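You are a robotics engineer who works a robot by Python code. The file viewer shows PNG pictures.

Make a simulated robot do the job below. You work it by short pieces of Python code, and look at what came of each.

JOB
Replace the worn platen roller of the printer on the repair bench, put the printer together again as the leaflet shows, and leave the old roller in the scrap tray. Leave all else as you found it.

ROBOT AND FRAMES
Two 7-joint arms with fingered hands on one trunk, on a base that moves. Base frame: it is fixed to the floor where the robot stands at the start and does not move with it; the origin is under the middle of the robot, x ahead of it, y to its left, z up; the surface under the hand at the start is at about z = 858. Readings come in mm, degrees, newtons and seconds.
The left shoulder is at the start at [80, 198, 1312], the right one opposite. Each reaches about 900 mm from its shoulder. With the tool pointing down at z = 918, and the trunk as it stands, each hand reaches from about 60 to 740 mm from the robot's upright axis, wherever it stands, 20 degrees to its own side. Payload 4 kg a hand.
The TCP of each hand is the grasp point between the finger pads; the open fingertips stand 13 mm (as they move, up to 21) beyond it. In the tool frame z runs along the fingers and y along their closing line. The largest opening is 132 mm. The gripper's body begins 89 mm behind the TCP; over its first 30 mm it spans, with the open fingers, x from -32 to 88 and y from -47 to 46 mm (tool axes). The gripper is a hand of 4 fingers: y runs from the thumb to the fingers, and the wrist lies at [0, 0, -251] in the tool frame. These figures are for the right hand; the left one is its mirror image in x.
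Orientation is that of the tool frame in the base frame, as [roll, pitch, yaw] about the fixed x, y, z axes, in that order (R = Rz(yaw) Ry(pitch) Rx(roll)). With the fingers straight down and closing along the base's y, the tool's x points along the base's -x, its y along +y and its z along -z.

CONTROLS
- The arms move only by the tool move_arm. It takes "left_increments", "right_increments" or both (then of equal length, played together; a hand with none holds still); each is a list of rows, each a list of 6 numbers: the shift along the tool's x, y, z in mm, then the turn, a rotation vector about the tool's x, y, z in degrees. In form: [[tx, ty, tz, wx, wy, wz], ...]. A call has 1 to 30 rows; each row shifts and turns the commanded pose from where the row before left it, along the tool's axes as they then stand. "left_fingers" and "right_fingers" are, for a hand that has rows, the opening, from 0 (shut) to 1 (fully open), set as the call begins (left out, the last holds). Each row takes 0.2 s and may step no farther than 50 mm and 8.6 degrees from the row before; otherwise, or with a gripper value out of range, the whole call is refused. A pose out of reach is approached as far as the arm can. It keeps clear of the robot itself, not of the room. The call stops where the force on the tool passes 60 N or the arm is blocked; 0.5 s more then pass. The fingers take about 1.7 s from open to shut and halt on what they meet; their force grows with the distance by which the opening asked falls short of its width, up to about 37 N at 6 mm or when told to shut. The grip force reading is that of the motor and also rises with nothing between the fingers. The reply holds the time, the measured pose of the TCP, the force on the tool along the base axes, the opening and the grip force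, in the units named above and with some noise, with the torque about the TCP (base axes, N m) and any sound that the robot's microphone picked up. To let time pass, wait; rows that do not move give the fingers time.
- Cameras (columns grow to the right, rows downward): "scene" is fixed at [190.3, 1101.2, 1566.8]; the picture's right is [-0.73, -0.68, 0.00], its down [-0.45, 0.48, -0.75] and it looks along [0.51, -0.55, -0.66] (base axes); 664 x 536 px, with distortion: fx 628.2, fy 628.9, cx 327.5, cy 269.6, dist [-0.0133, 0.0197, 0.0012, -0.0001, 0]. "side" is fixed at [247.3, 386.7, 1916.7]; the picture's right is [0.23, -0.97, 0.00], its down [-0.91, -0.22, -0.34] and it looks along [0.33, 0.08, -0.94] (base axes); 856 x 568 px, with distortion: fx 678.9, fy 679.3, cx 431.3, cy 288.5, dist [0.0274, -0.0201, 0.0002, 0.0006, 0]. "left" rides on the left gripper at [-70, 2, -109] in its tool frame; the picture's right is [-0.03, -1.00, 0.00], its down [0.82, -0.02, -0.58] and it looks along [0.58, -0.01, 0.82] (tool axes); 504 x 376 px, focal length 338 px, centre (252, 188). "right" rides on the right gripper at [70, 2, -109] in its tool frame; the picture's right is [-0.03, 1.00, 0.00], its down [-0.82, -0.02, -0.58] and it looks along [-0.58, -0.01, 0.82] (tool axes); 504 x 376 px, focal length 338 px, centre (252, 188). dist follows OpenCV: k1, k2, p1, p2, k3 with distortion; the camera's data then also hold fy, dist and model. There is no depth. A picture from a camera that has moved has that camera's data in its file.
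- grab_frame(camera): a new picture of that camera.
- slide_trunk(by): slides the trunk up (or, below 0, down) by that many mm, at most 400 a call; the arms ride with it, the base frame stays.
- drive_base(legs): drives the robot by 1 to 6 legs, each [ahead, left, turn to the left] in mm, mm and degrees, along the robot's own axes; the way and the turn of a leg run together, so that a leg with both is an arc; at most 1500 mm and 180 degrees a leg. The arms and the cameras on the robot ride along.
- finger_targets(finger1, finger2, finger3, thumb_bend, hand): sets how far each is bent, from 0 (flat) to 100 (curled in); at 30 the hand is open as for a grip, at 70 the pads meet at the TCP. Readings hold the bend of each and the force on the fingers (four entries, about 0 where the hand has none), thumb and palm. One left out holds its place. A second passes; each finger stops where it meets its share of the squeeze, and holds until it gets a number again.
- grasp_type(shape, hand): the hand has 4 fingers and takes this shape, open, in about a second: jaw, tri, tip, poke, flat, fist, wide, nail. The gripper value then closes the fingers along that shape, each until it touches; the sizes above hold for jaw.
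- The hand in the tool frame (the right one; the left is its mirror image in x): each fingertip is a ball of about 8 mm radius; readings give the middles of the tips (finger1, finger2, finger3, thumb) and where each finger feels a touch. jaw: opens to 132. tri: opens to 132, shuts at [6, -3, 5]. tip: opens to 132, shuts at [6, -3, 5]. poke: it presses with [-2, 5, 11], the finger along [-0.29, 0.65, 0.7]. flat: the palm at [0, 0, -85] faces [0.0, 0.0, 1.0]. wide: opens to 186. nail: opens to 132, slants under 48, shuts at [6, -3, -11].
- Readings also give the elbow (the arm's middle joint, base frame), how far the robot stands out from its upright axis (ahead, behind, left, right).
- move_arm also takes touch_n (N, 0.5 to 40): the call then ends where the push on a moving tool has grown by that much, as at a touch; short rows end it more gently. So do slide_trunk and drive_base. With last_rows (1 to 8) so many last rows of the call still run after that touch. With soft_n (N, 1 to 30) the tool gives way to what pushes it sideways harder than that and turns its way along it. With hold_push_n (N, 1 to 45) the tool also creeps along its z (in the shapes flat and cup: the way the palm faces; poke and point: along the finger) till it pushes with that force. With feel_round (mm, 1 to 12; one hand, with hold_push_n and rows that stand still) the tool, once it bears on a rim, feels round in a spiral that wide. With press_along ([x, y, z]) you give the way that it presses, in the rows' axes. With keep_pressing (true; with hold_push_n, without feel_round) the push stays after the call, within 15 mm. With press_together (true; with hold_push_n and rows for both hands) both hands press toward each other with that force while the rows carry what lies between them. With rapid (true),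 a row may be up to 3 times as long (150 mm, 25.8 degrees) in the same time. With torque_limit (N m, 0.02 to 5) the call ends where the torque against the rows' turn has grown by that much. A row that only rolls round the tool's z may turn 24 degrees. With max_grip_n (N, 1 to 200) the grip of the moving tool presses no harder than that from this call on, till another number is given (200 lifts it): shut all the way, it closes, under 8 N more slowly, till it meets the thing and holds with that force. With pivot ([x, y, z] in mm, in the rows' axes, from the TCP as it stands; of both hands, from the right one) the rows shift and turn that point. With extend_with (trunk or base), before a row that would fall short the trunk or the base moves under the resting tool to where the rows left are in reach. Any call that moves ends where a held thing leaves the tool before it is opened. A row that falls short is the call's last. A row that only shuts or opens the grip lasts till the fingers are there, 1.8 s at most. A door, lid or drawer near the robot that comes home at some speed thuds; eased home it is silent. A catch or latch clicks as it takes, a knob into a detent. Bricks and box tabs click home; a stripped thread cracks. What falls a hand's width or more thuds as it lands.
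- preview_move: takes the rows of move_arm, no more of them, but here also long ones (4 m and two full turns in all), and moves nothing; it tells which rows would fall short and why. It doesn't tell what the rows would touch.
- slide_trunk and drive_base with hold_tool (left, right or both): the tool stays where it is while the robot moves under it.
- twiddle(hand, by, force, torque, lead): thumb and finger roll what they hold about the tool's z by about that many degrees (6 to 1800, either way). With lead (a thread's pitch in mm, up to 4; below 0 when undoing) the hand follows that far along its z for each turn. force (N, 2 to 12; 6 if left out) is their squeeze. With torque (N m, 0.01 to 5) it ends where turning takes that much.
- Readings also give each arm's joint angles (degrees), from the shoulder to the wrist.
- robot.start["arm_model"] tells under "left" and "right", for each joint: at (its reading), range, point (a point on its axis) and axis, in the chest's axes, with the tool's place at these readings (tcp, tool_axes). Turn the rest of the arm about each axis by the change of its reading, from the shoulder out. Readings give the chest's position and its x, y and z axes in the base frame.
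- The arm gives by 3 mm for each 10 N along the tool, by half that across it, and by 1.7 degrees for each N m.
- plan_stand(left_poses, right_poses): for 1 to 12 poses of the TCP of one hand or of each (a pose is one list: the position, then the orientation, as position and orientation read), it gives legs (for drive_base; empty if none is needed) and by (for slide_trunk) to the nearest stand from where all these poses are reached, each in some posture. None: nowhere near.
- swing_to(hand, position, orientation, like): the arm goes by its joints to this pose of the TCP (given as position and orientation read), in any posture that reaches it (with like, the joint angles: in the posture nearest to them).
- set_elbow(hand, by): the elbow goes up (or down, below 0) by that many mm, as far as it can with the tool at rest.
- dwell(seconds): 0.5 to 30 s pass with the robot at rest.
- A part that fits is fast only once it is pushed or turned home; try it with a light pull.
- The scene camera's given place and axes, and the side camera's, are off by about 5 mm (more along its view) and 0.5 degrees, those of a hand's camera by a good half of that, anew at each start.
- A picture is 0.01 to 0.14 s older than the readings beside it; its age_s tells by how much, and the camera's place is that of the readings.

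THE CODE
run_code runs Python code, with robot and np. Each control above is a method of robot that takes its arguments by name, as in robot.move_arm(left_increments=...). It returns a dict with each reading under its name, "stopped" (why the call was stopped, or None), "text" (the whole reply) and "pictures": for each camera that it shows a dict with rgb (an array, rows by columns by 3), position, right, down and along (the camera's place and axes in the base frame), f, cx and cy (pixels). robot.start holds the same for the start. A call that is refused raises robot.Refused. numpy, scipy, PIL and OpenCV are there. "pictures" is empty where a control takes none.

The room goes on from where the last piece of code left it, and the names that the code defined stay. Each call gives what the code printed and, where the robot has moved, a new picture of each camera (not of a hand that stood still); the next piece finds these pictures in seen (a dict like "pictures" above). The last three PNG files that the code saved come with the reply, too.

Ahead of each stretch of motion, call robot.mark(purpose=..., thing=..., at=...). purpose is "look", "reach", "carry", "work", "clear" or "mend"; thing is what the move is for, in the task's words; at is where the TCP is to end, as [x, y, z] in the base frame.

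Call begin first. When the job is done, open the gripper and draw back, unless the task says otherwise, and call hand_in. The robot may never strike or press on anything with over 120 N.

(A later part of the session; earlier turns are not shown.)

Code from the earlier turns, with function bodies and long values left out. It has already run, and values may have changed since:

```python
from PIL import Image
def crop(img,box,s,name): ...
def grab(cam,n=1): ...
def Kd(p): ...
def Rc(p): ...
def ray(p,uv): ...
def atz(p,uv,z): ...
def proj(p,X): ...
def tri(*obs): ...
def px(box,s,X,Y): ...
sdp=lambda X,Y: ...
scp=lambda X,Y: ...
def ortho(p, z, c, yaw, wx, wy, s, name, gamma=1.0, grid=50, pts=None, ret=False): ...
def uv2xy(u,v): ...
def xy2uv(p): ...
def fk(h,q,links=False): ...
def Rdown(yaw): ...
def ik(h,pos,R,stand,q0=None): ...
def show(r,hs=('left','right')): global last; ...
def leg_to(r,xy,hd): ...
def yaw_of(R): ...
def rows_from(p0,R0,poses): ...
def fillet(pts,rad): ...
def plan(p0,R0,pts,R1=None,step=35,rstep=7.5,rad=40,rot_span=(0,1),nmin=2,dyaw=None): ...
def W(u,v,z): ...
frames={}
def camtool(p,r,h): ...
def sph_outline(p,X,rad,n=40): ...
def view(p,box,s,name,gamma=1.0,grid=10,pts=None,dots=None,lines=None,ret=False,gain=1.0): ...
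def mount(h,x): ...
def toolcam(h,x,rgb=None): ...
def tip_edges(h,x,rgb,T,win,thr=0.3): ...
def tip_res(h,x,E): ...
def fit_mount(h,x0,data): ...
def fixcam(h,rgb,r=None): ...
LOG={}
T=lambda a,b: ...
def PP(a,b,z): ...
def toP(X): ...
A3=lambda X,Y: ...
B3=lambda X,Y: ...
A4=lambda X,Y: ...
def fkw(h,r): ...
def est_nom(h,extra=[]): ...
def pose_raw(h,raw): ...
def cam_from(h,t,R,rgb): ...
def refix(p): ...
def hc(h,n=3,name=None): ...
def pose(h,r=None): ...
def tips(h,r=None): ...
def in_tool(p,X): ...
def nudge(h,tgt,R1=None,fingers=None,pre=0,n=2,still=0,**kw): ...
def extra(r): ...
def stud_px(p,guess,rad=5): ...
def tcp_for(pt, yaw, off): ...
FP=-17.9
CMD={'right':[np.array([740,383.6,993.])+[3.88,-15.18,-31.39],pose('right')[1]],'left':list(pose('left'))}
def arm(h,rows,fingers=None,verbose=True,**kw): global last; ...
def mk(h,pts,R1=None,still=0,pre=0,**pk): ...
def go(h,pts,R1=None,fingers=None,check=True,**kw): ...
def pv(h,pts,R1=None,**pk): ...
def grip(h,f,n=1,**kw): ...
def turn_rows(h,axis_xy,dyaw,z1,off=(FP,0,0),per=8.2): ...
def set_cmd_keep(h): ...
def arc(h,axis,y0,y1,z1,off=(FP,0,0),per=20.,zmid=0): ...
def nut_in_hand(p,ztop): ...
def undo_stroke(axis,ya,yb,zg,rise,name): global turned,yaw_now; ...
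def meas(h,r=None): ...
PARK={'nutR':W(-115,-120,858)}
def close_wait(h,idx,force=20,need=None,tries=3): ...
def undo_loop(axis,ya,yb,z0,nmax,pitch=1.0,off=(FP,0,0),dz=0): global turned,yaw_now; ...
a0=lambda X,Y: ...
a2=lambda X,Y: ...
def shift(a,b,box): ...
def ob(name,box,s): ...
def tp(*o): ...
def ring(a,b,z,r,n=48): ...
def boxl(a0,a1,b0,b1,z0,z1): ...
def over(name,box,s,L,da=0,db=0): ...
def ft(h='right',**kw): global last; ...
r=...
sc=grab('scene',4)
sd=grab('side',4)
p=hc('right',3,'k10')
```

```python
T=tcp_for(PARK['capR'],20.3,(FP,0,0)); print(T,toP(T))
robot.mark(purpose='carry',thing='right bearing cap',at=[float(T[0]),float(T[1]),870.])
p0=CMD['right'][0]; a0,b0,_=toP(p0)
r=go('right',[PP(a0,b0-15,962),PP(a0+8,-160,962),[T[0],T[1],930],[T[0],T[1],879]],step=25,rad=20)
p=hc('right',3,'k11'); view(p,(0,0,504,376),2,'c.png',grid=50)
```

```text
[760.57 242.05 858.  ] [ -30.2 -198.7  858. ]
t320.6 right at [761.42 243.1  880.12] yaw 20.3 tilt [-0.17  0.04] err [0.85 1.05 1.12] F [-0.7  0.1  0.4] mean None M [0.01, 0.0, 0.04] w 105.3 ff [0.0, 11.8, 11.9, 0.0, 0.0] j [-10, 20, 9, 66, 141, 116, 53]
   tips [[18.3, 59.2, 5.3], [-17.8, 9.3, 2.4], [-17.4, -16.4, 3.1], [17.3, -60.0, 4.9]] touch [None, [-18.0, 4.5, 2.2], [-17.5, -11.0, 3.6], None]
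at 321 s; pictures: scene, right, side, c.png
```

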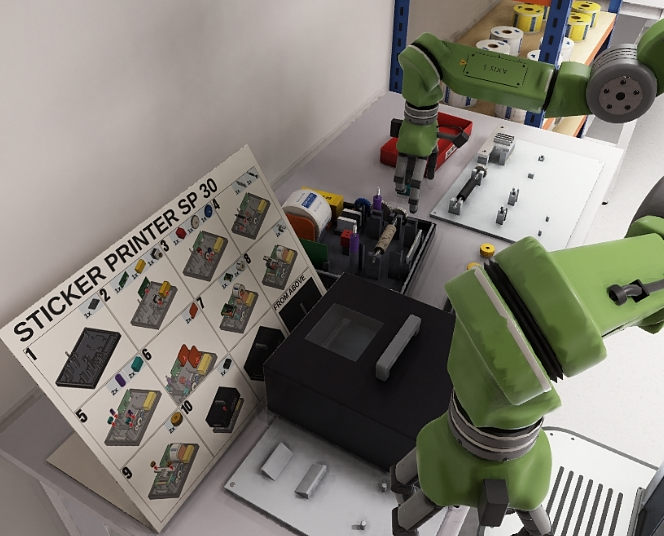

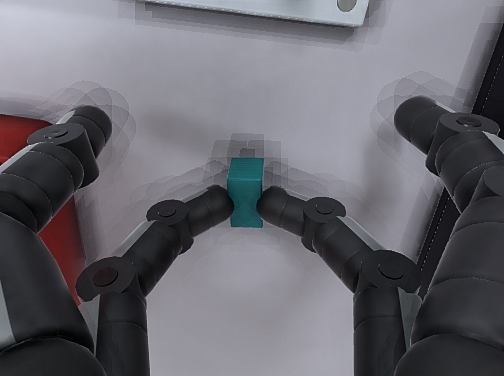

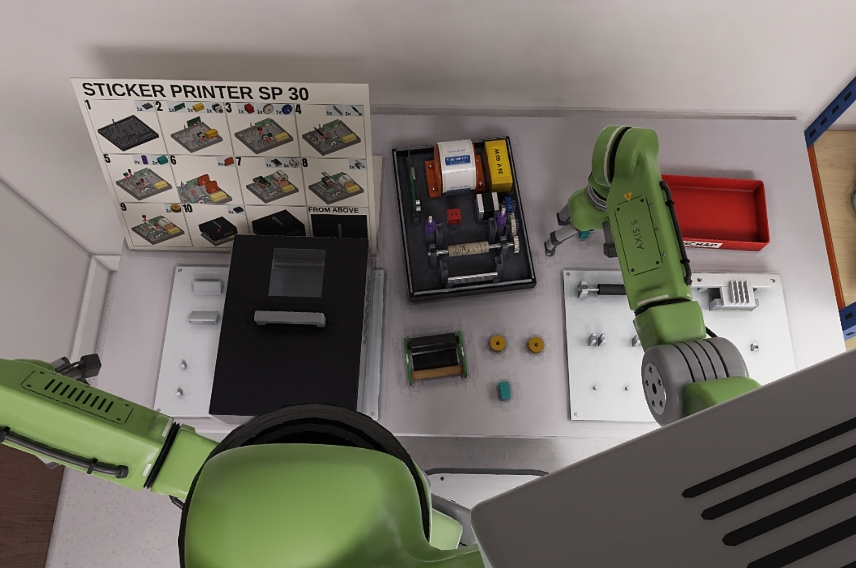

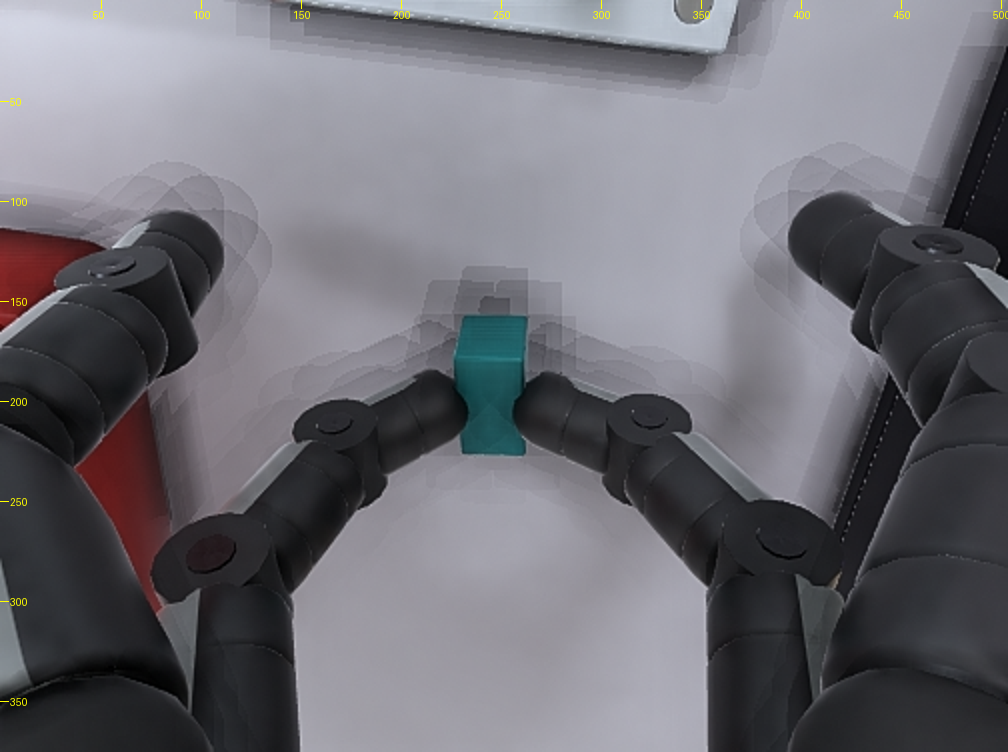

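```python
p0=CMD['right'][0]
r=go('right',[[p0[0],p0[1],866.5]],step=2.0,touch_n=1.5)
p=hc('right',3,'k12'); view(p,(150,100,350,260),4,'c.png',grid=20)
```

```text
t322.7 right at [762.01 242.11 870.84] yaw 20.3 tilt [-0.1   0.02] err [ 1.23 -0.2   4.34] F [-0.3  1.5 -0.2] mean None M [-0.04, 0.01, 0.02] w 105.3 ff [0.0, 12.2, 12.3, 0.0, 0.1] j [-10, 20, 8, 65, 143, 114, 54]
   STOP stopped in row 8 (right hand): the force on the tool changed by as much as was asked; the commanded pose now lies on the row's line, as far along as the tool got
   tips [[18.3, 59.2, 5.3], [-17.8, 9.3, 2.4], [-17.4, -16.4, 3.1], [17.3, -60.0, 4.9]] touch [None, [-18.4, 4.8, 1.9], [-17.9, -11.0, 4.1], None]
at 323 s; pictures: scene, right, side, c.png
```

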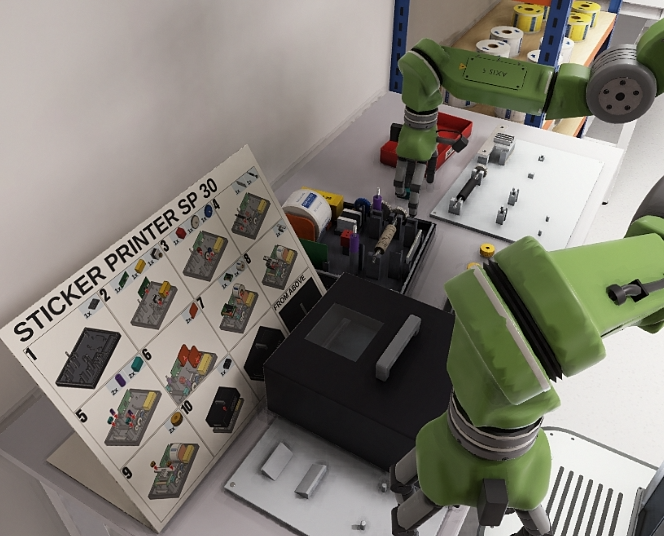

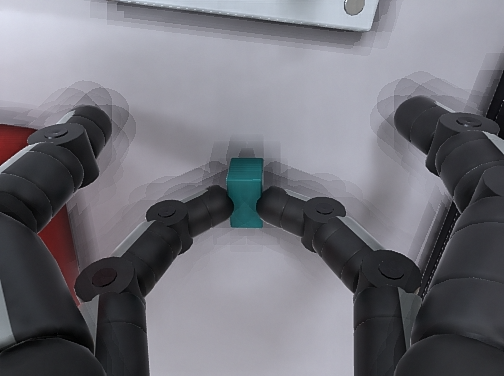

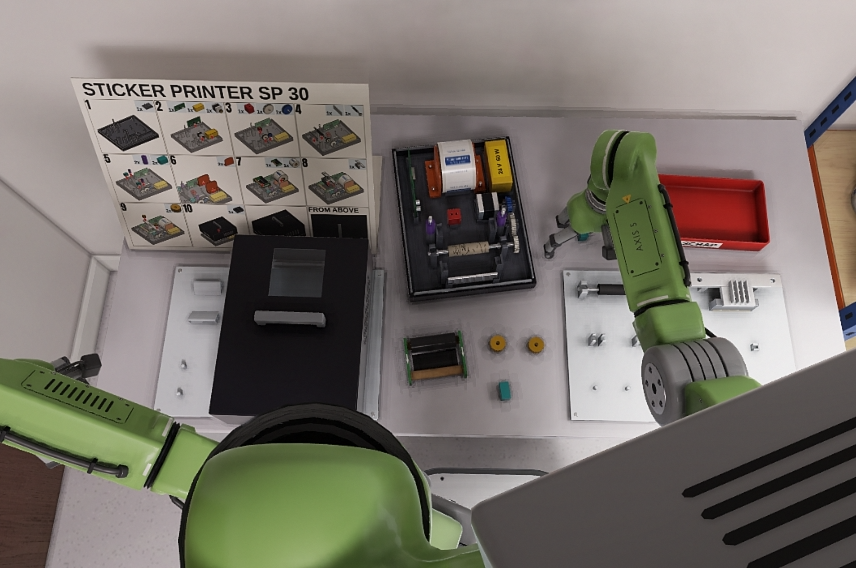

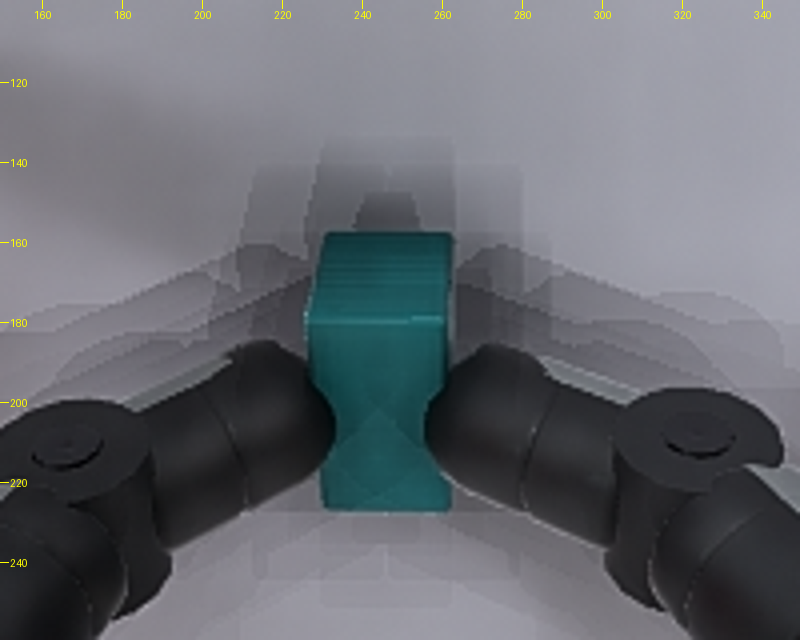

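```python
LOG['capR_park']=(CMD['right'][0].copy(),CMD['right'][1].copy(),meas('right'))
sd5=grab('side',6); sc5=grab('scene',6)
for k in ['k0','k1','k2','k3','k6','k7','k8','k9','k10','c3','h0','h1']:
    print(k,toP(frames[k]['t']),round(yaw_of(frames[k]['R']),1))
view(frames['k0'],(0,0,504,376),2.4,'a.png',gamma=0.7,grid=20)
view(frames['k6'],(0,0,504,376),2.4,'b.png',gamma=0.7,grid=20)
view(sd5,(390,130,545,305),6,'c.png',gamma=0.7,grid=10)
```

```text
k0 [-54.8  55.5 972.1] 20.2
k1 [-55.3  58.  936.7] 20.3
k2 [-54.9  57.  924. ] 20.2
k3 [-55.   58.  943.9] 20.2
k6 [-55.  -59.1 942.3] 20.3
k7 [-53.4 -55.  927.1] 20.4
k8 [-53.7 -55.7 926.9] 20.3
k9 [-54.8 -54.9 948.7] 20.3
k10 [-54.8 -54.9 948.7] 20.3
c3 [-36.5  -2.4 955.6] 20.2
h0 [-15.9  -1.4 993.3] 110.3
h1 [-15.2  -0.2 948.7] 110.5
at 323 s; pictures: a.png, b.png, c.png
```

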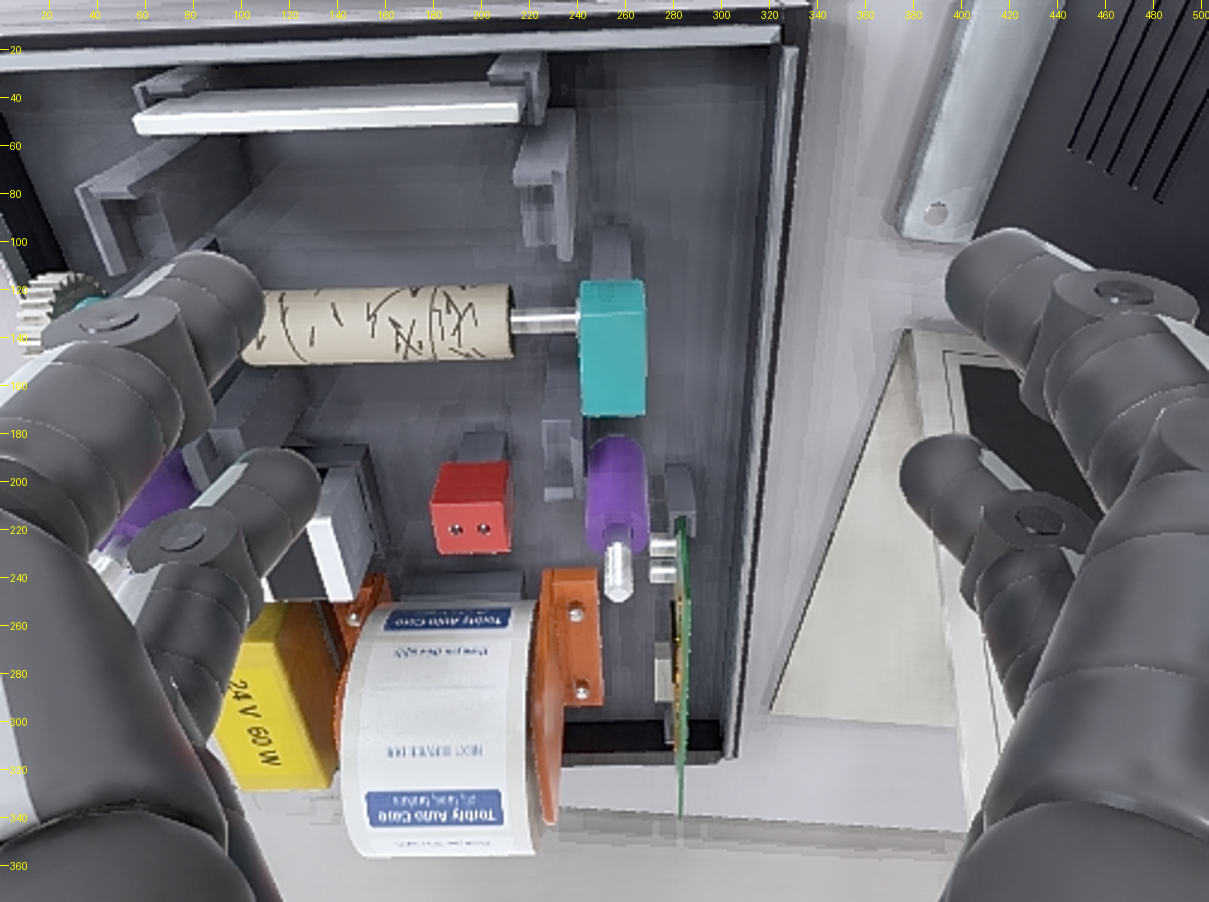

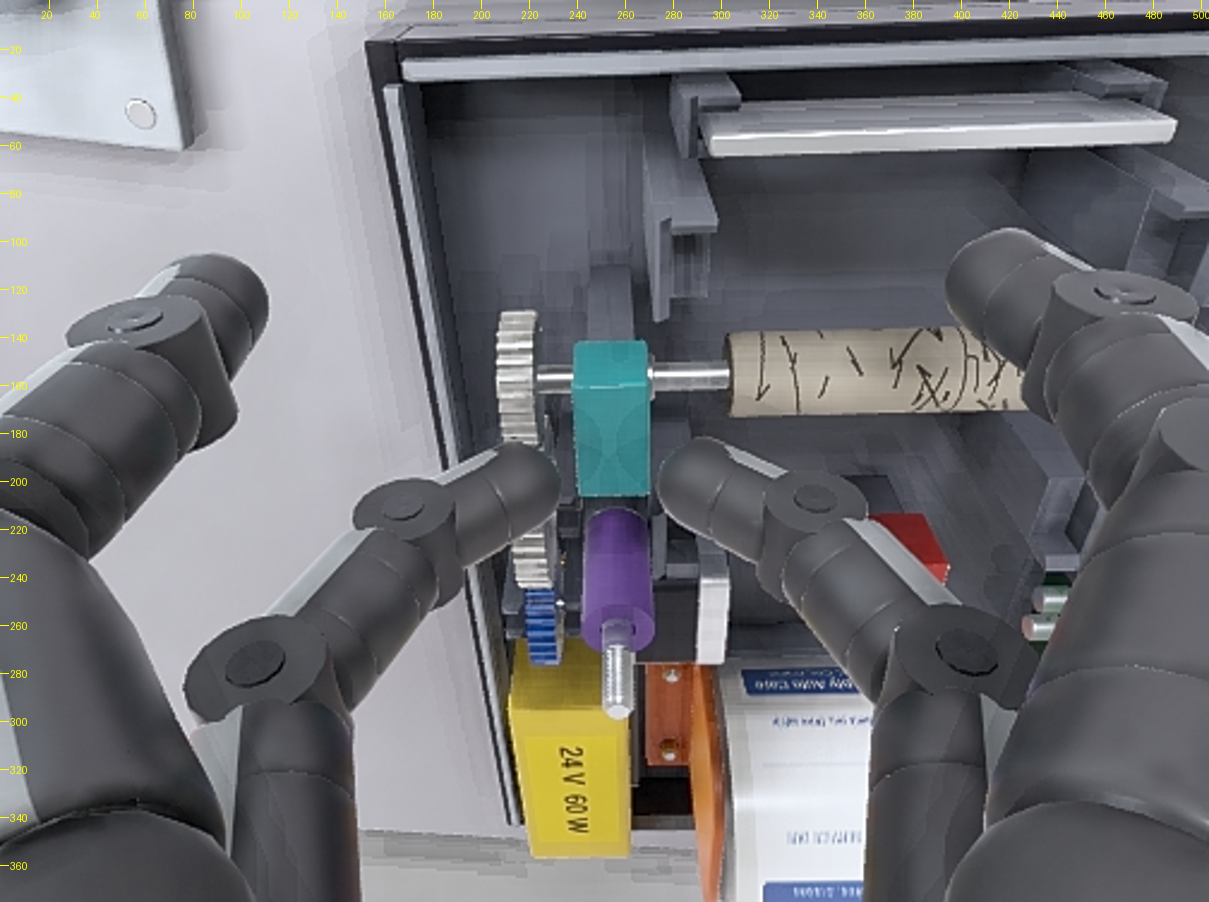

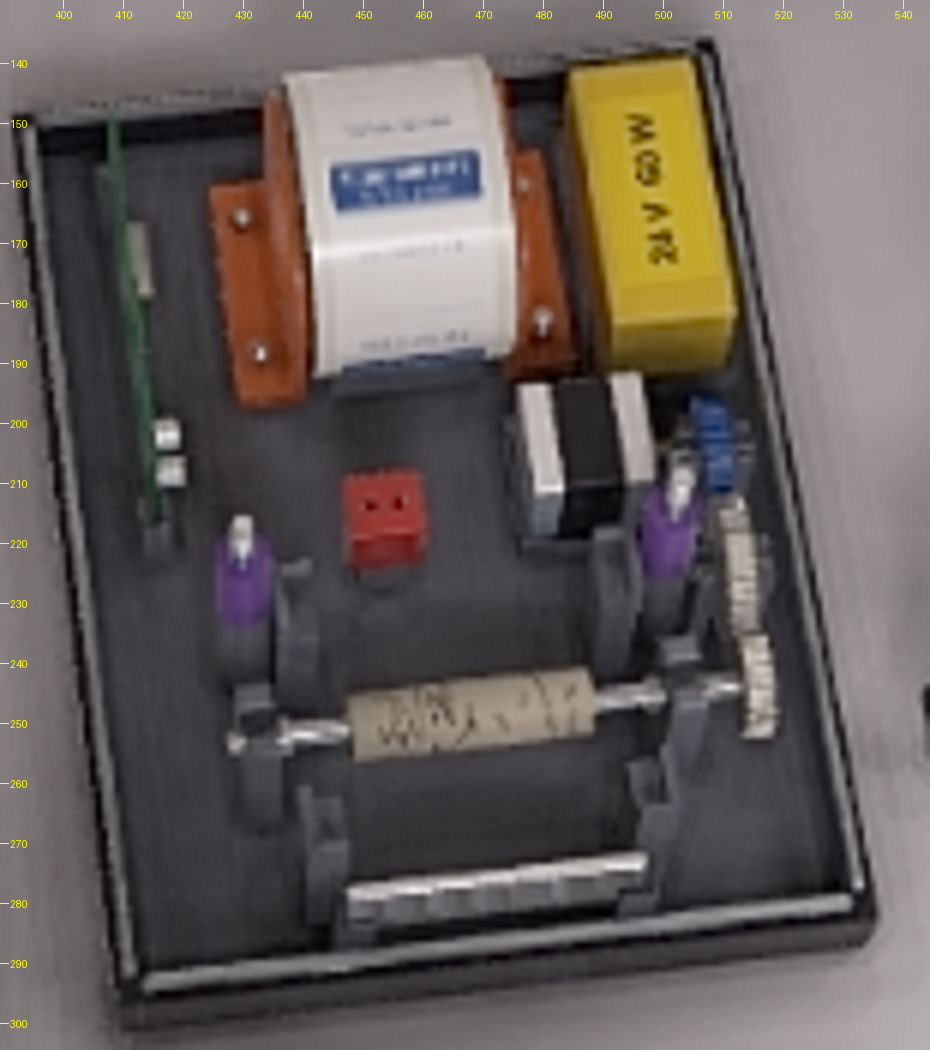

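```python
A=ob('k0',(0,0),2.4);B=ob('k6',(0,0),2.4)
print('tear bar right top back corner',tp(A(137,134),B(712,156)))
print('tear bar left top back corner',tp(A(519,122),B(1173,140)))
print('tear bar right top front corner',tp(A(134,115),B(710,138)))
print('tear bar left top front',tp(A(519,102),B(1175,120)))
print('sensor left top front',tp(A(512,507),B(948,565)))
print('sensor left bottom front',tp(A(508,462),B(920,513)))
def toolplane(p,uv,x):
    o,v=ray(p,uv);o=in_tool(p,o);v=p['R'].T@v;return (o+v*(x-o[0])/v[0]).round(1)
p=frames['k6'];print(p['rd']['right_fingertips'],p['rd']['right_bend'])
for nm,(X,Y),x in [('j1 R',(815,497),-8),('j1 L',(402,505),-8),('j2 R',(967,653),-7),('j2 L',(255,662),-7),('j1 R outer',(866,510),-9),('j2 R outer',(1040,680),-8),('tipR',(700,480),-18)]:
    print(nm,toolplane(p,px((0,0),2.4,X,Y),x))
# roller
for k in ['k0','k1','k2','k3']:
    view(frames[k],(0,0,504,376),1.2,k+'.png',gamma=0.7,grid=20)
im=Image.new('RGB',(1210,904))
for i,k in enumerate(['k2','k3','k9','k7']): im.paste(view(frames[k],(0,0,504,376),1.2,'',gamma=0.7,grid=50,ret=True),((i%2)*605,(i//2)*452))
im.save('a.png')
view(frames['k3'],(140,100,320,220),6,'b.png',gamma=0.6,grid=10)
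view(frames['k9'],(170,90,350,210),6,'c.png',gamma=0.6,grid=10)
```

```text
tear bar right top back corner (array([-85.7, -39.8, 907.6]), [0.3, 0.3])
tear bar left top back corner (array([-85.3,  39. , 907.3]), [0.0, 0.0])
tear bar right top front corner (array([-88.6, -40. , 906. ]), [0.7, 0.7])
tear bar left top front (array([-88.5,  39.1, 905.7]), [0.3, 0.3])
sensor left top front (array([ 21.4,  25.7, 898.8]), [0.3, 0.3])
sensor left bottom front (array([ 17.8,  23.3, 881.9]), [0.0, 0.0])
[[18.3, 59.2, 5.3], [-17.5, 15.5, 5.2], [-18.4, -16.2, 5.2], [17.3, -60.0, 4.9]] [38.0, 65.0, 65.0, 41.0]
j1 R [ -8.   31.6 -12. ]
j1 L [ -8.  -31.9 -11.5]
j2 R [ -7.   43.  -43.7]
j2 L [ -7.  -43.4 -42.8]
j1 R outer [ -9.   39.  -14.2]
j2 R outer [ -8.   50.5 -47.1]
tipR [-18.   16.2   6. ]
at 323 s; pictures: a.png, b.png, c.png
```

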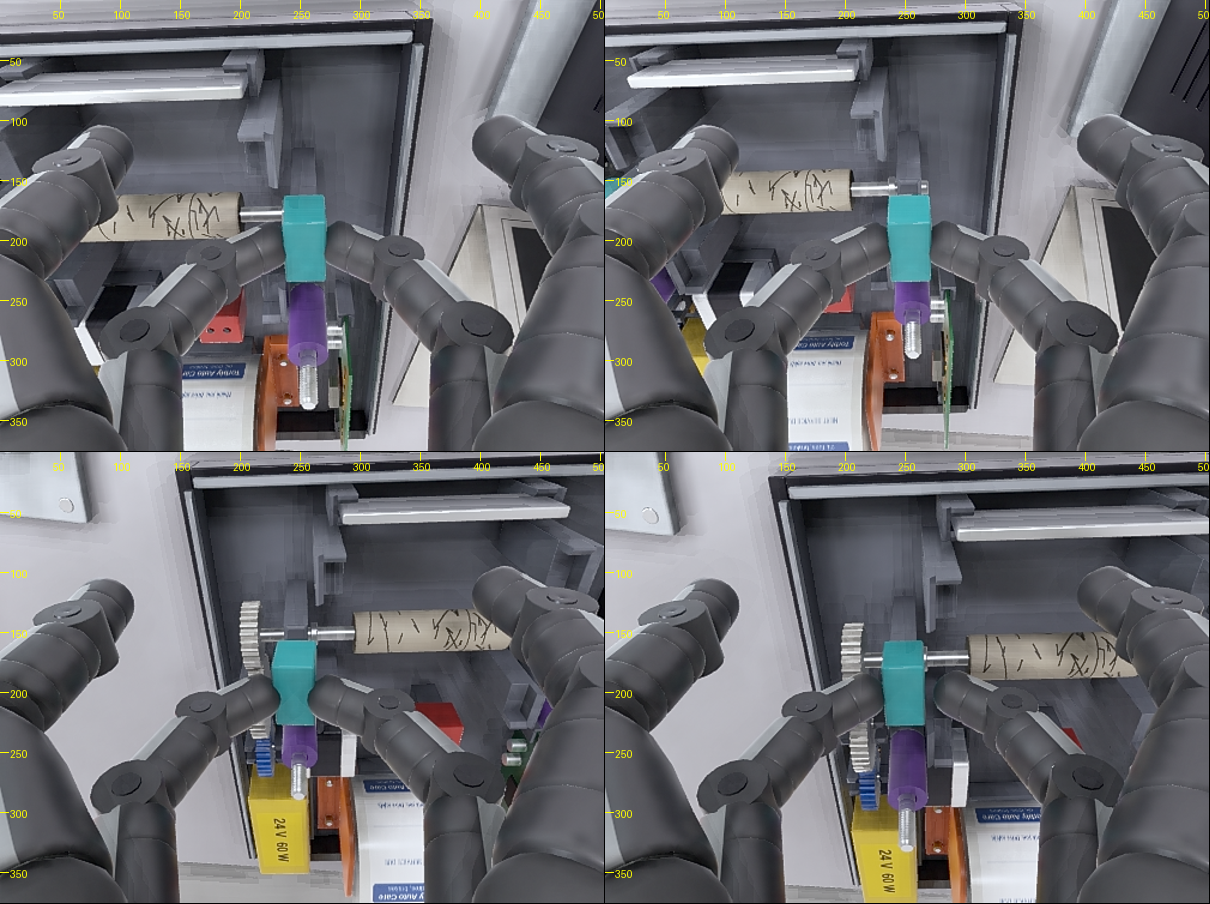

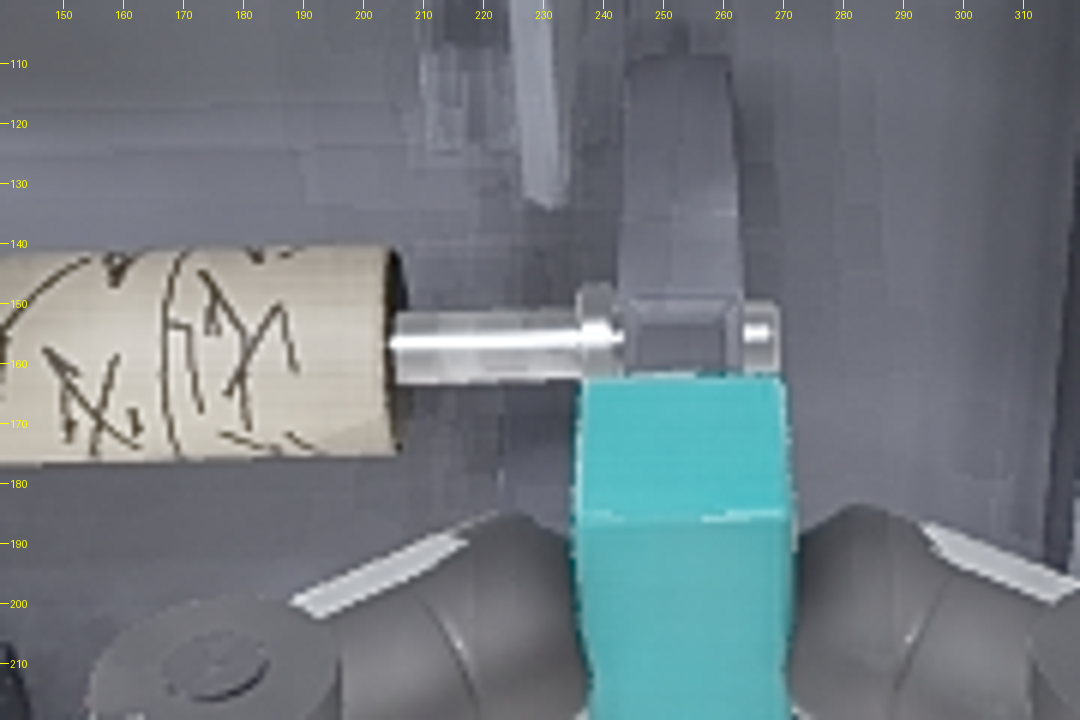

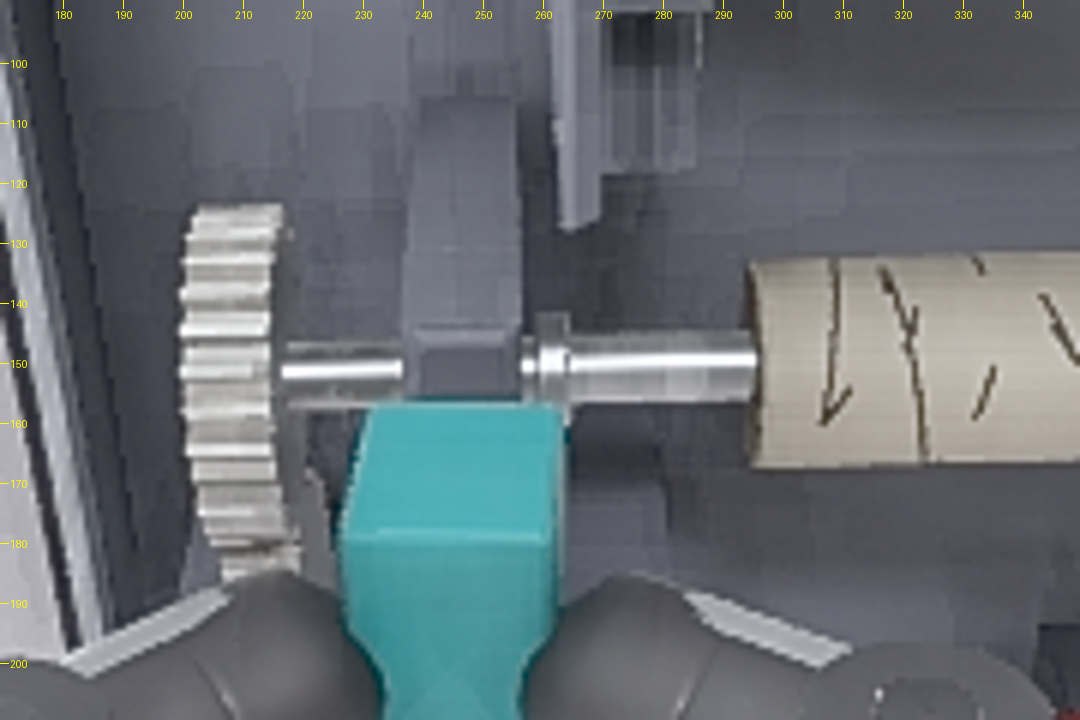

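```python
p0=CMD['right'][0].copy()
robot.mark(purpose='clear',thing='right bearing cap',at=[float(p0[0]),float(p0[1]),900.])
r=grip('right',0.22,n=2)
p=hc('right',3,'k13')
r=go('right',[[p0[0],p0[1],900]],step=15)
p=hc('right',3,'k14')
T=PP(-36.5,-0.5,935)
robot.mark(purpose='reach',thing='worn platen roller',at=[float(x) for x in PP(-36.5,-0.5,902)])
r=go('right',[[p0[0]-4,p0[1]+6,985],PP(-40,-5,990),T],Rdown(110.3),step=26,rad=35,rot_span=(0.1,0.8))
p=hc('right',4,'o1'); view(p,(0,0,504,376),2.4,'c.png',gamma=0.7,grid=20)
view(frames['k14'],(150,80,350,260),4,'b.png',grid=20)
```

```text
t324.2 right at [760.79 241.55 873.78] yaw 20.4 tilt [-0.1  -0.01] err [-1.22 -0.56  2.95] F [ 0.3  0.  -0.5] mean [-0.05, -0.13, -0.12] M [0.01, 0.03, 0.02] w 28.6 ff [0.1, 0.1, 0.0, 0.0, 0.1] j [-9, 20, 8, 65, 142, 114, 54]
t325.0 right at [760.68 241.82 901.55] yaw 20.4 tilt [0.05 0.09] err [-1.33 -0.29  1.55] F [-0.1 -0.6 -0.3] mean None M [0.04, 0.01, 0.0] w 28.6 ff [0.0, 0.1, 0.0, 0.1, 0.0] j [-9, 18, 12, 68, 138, 121, 50]
t330.1 right at [685.61 426.36 937.56] yaw 110.1 tilt [ 0.08 -0.02] err [0.02 0.73 2.56] F [ 1.1 -0.5  0.4] mean None M [0.02, 0.0, 0.0] w 28.6 ff [0.0, 0.0, 0.0, 0.1, 0.1] j [-32, 24, 19, 56, 138, 122, -18]
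at 330 s; pictures: scene, right, side, c.png, b.png
```

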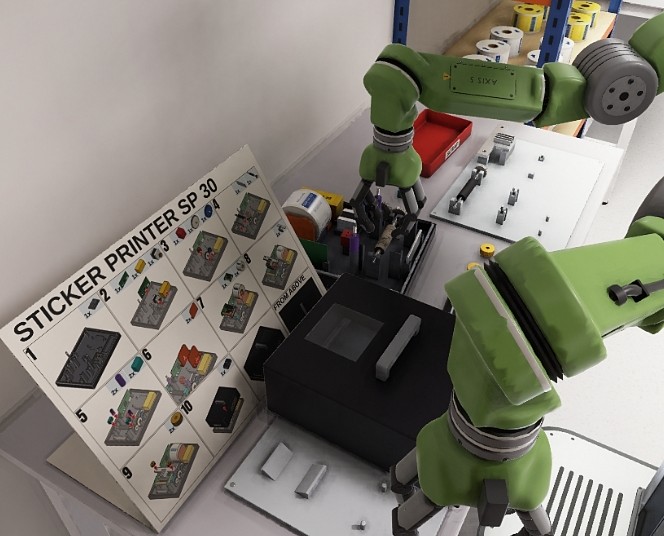

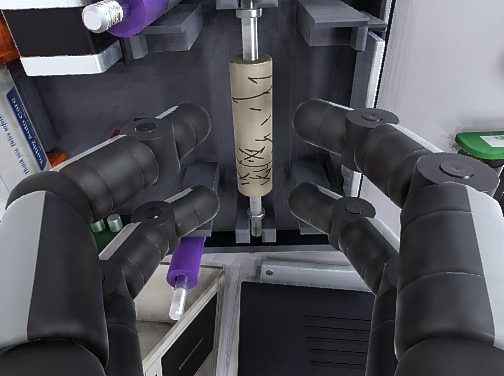

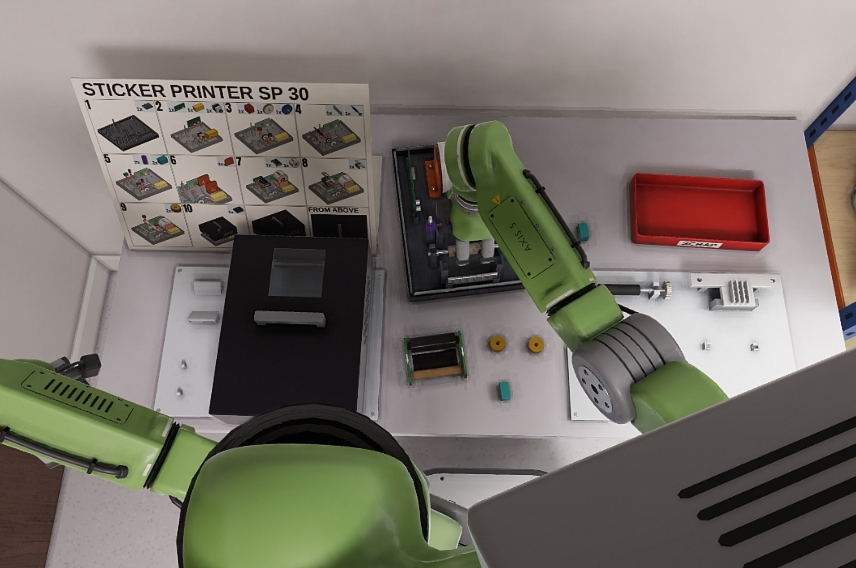

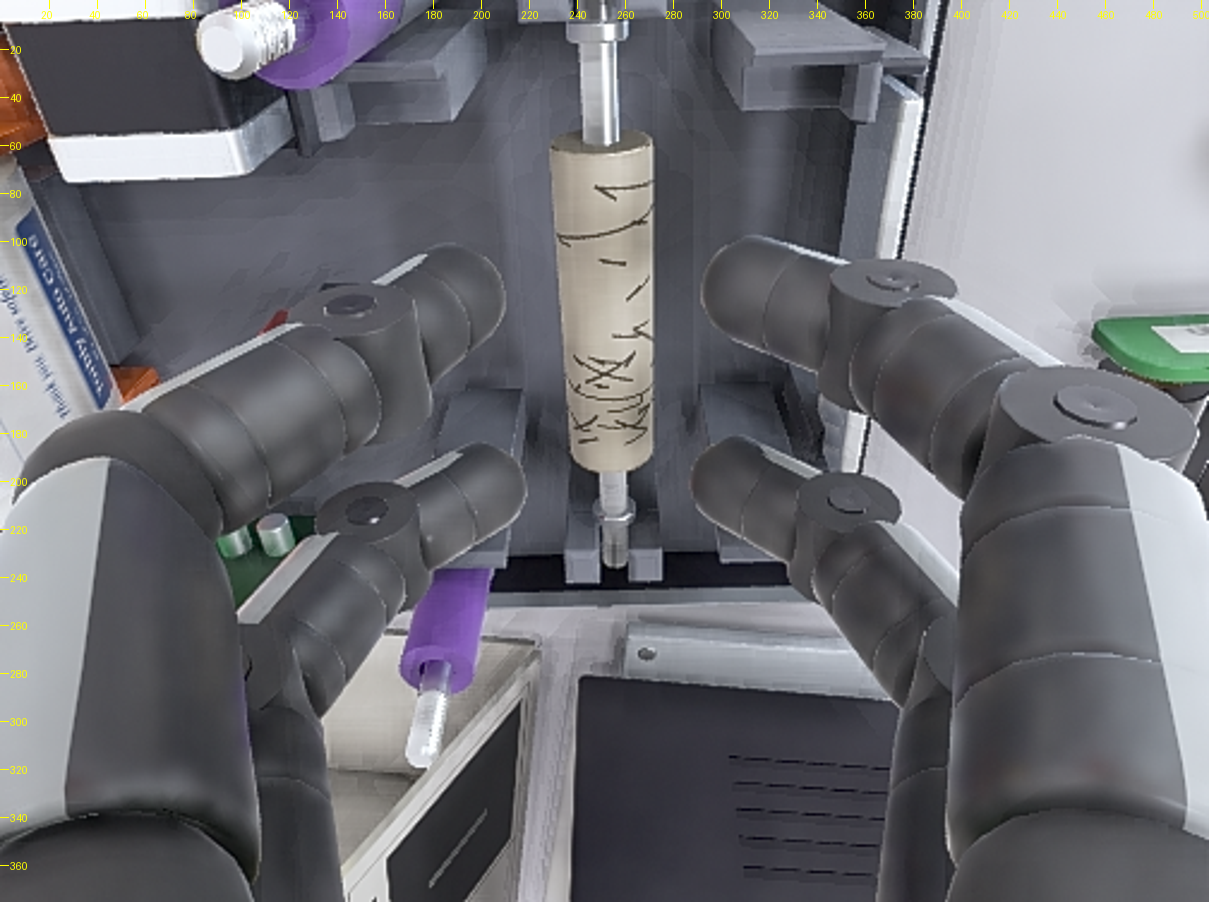

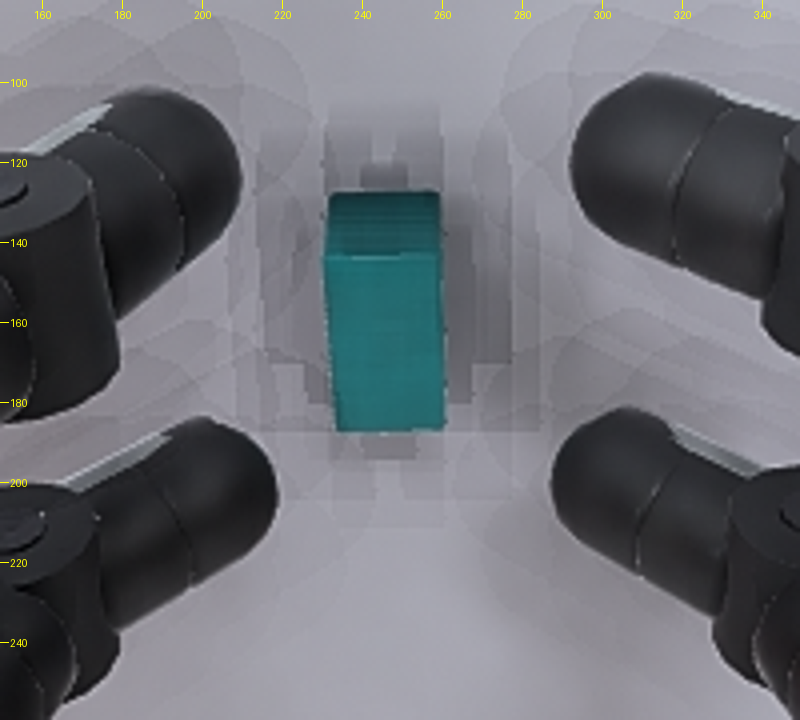

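```python
p=frames['o1']
view(p,(210,0,300,80),10,'a.png',gamma=0.7,grid=10)
view(p,(215,170,300,255),10,'b.png',gamma=0.7,grid=10)
O=ob('o1',(0,0),2.4)
for nm,(X,Y) in [('collarR',(597,27)),('rubR',(602,143)),('rubL',(611,455)),('collarL',(614,513)),('end',(615,560))]:
    print(nm,toP(atz(p,O(X,Y)[1],899)), in_tool(p,atz(p,O(X,Y)[1],899)).round(1))
K3=ob('k3',(140,100),6);K9=ob('k9',(170,90),6)
print('collarL',tp(O(614,513),K3(597,336)),'collarR',tp(O(597,27),K9(553,368)))
```

```text
collarR [-36.7 -50.3 899. ] [50.3  0.1 38.9]
rubR [-36.8 -32.  899. ] [32.   0.3 38.9]
rubL [-36.1  35.6 899. ] [-35.6  -0.1  38.9]
collarL [-36.2  52.5 899. ] [-52.4   0.2  38.9]
end [-36.   67.5 899. ] [-67.5   0.   38.9]
collarL (array([-36.8,  51.1, 900. ]), [0.7, 0.7]) collarR (array([-36.7, -50.3, 899.5]), [0.0, 0.0])
at 330 s; pictures: a.png, b.png
```

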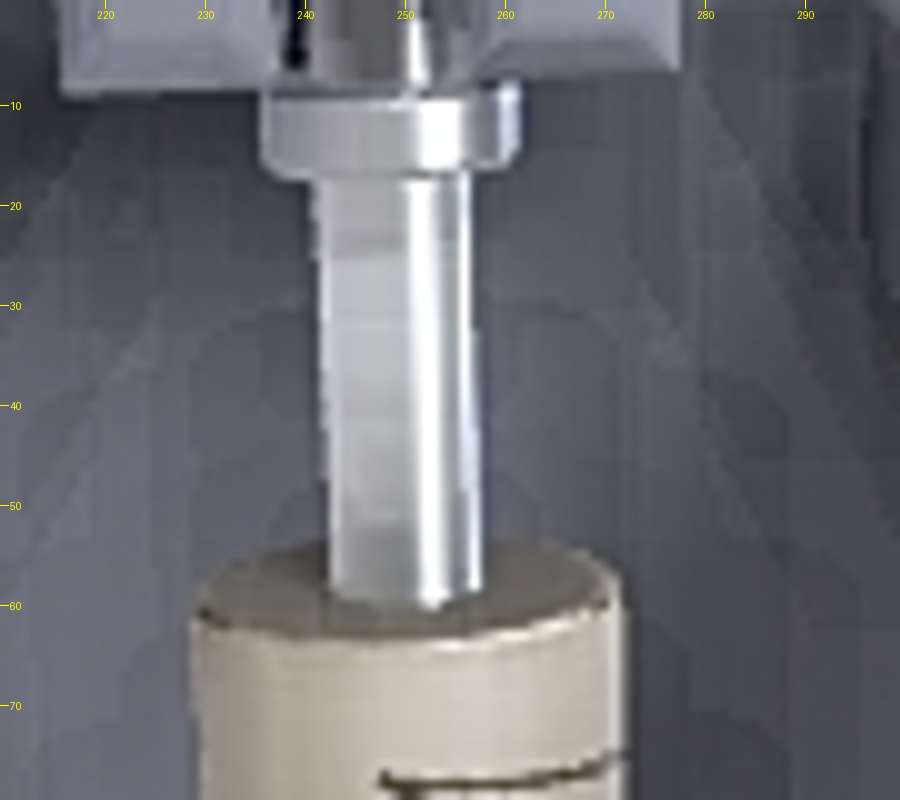

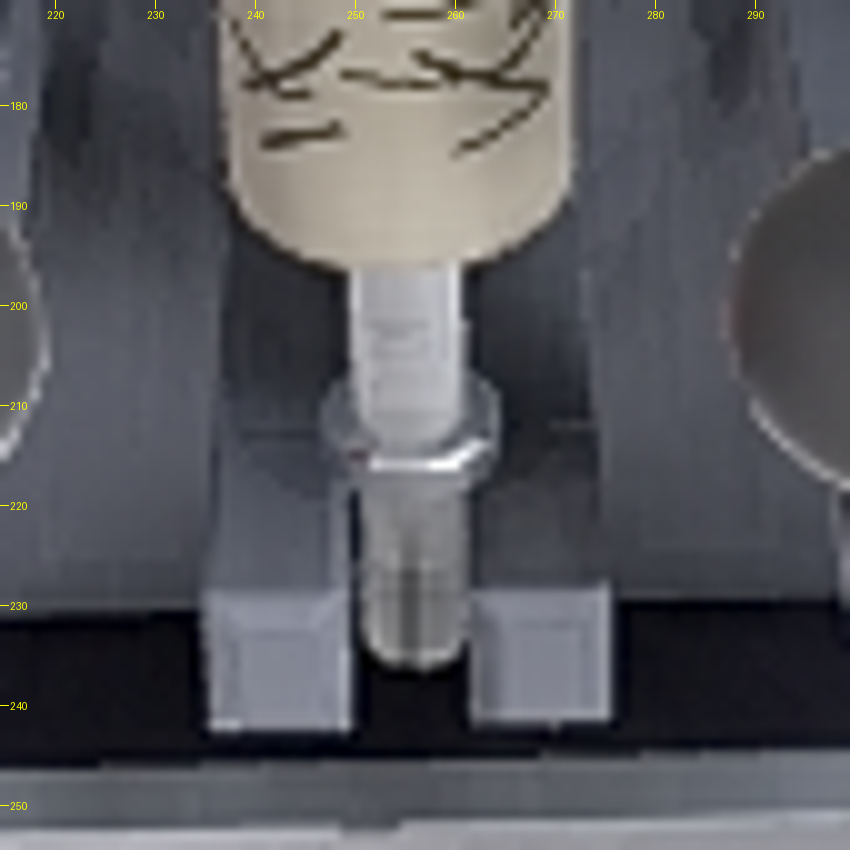

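```python
t=meas('right')[0]; print(toP(t))
T=PP(-36.4,-0.3,901.0)
r=go('right',[T],Rdown(110.15),step=10)
p=hc('right',4,'o2')
print(toP(meas('right')[0]))
view(p,(0,0,504,376),2.4,'c.png',gamma=0.7,grid=20)
```

```text
[-36.2   0.2 937.6]
t331.5 right at [685.94 426.46 903.21] yaw 110.1 tilt [ 0.01 -0.08] err [0.33 0.61 2.21] F [ 0.5 -1.   0.4] mean None M [-0.01, 0.0, 0.0] w 28.6 ff [0.0, 0.0, 0.0, 0.0, 0.0] j [-32, 26, 14, 53, 143, 114, -13]
[-35.9   0.2 903.2]
at 332 s; pictures: scene, right, side, c.png
```

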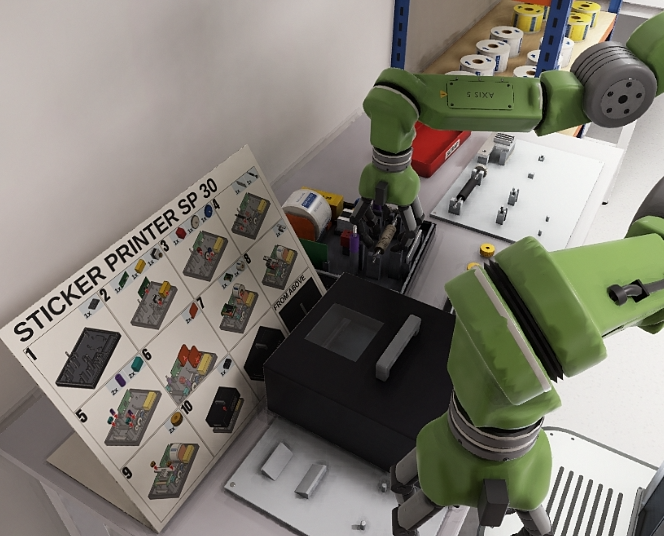

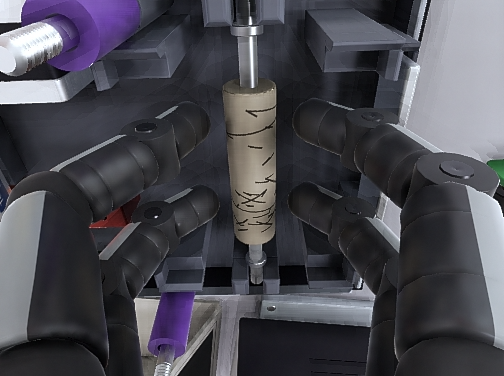

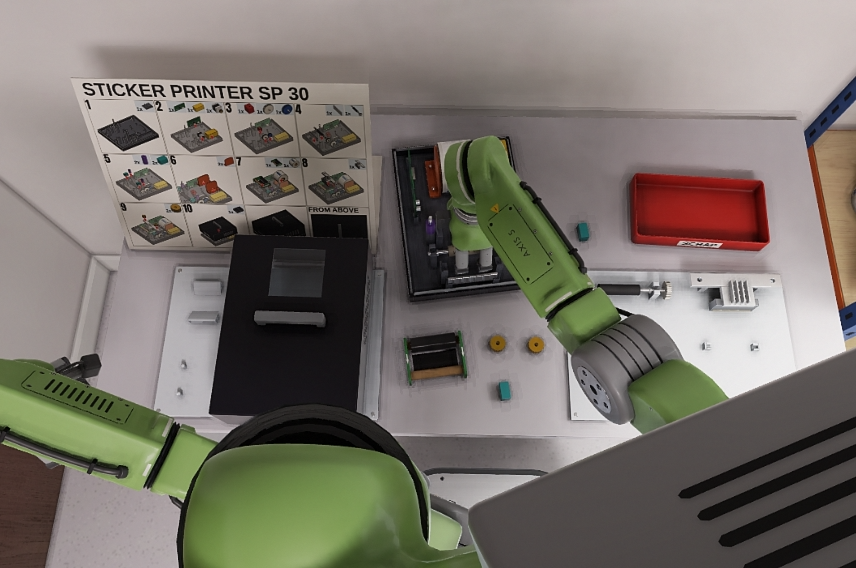

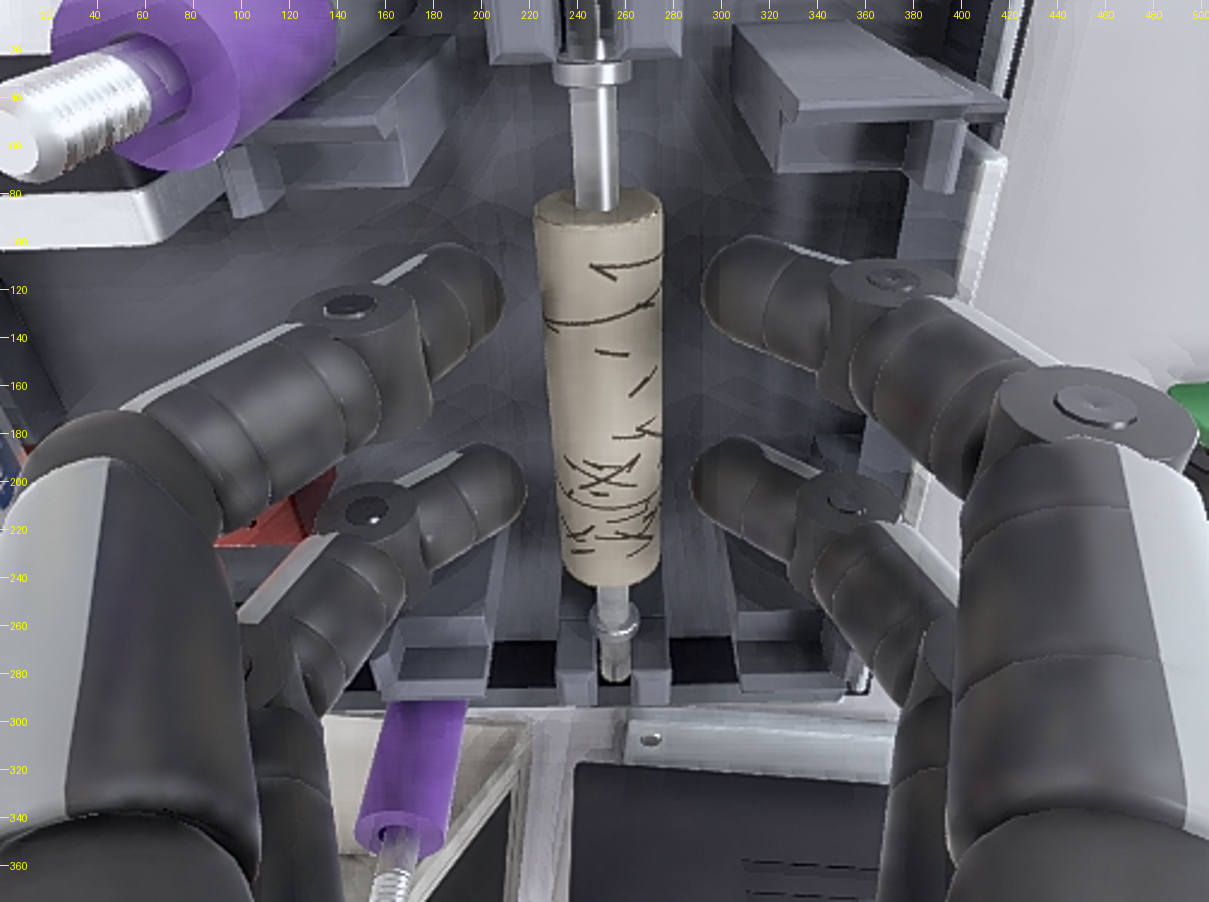

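```python
r=close_wait('right',(0,1,2,4),force=20,need=6)
print(r['right_finger forces'],r['right_width'],r['right_fingertips'],r['right_touch'],r['right_wrist_force'],r['right_moment'],toP(meas('right')[0]))
LOG['roller_home']=(CMD['right'][0].copy(),CMD['right'][1].copy(),meas('right'))
p=hc('right',4,'o3')
robot.mark(purpose='carry',thing='worn platen roller',at=[float(x) for x in W(120,-400,874)])
p0=CMD['right'][0]
r=go('right',[[p0[0],p0[1],930]],step=5,touch_n=10)
p=hc('right',4,'o4');print(toP(meas('right')[0]))
view(frames['o3'],(100,0,400,376),2.4,'b.png',gamma=0.7,grid=20)
view(p,(100,0,400,376),2.4,'c.png',gamma=0.7,grid=20)
```

```text
[18.1, 16.8, 16.4, 0.1, 19.5, 0.0] 11.2 [[17.9, 13.4, 4.7], [-17.8, 12.7, 4.2], [-18.1, -12.1, 4.5], [17.8, -12.8, 5.1]] [[18.1, 8.7, 4.1], [-17.7, 9.5, 3.3], [-18.4, -8.9, 2.5], [18.6, -9.2, 4.2]] [0.8, -0.1, 0.1] [0.04, -0.01, 0.03] [-35.8   0.2 902.8]
t335.1 right at [685.03 425.59 930.13] yaw 110.1 tilt [ 0.13 -0.07] err [-0.75 -0.54  0.13] F [ 0.4  0.1 -0.9] mean None M [-0.02, -0.01, -0.01] w 11.5 ff [18.6, 16.3, 16.9, 0.0, 19.0] j [-32, 24, 18, 56, 139, 120, -17]
   tips [[17.9, 13.4, 4.7], [-17.8, 12.7, 4.2], [-18.1, -12.1, 4.5], [17.8, -12.8, 5.1]] touch [[17.0, 8.9, 2.8], [-18.0, 9.0, 2.9], [-18.1, -7.5, 1.8], [18.0, -7.9, 3.5]]
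[-37.   -0.3 930.1]
at 335 s; pictures: scene, right, side, b.png, c.png
```

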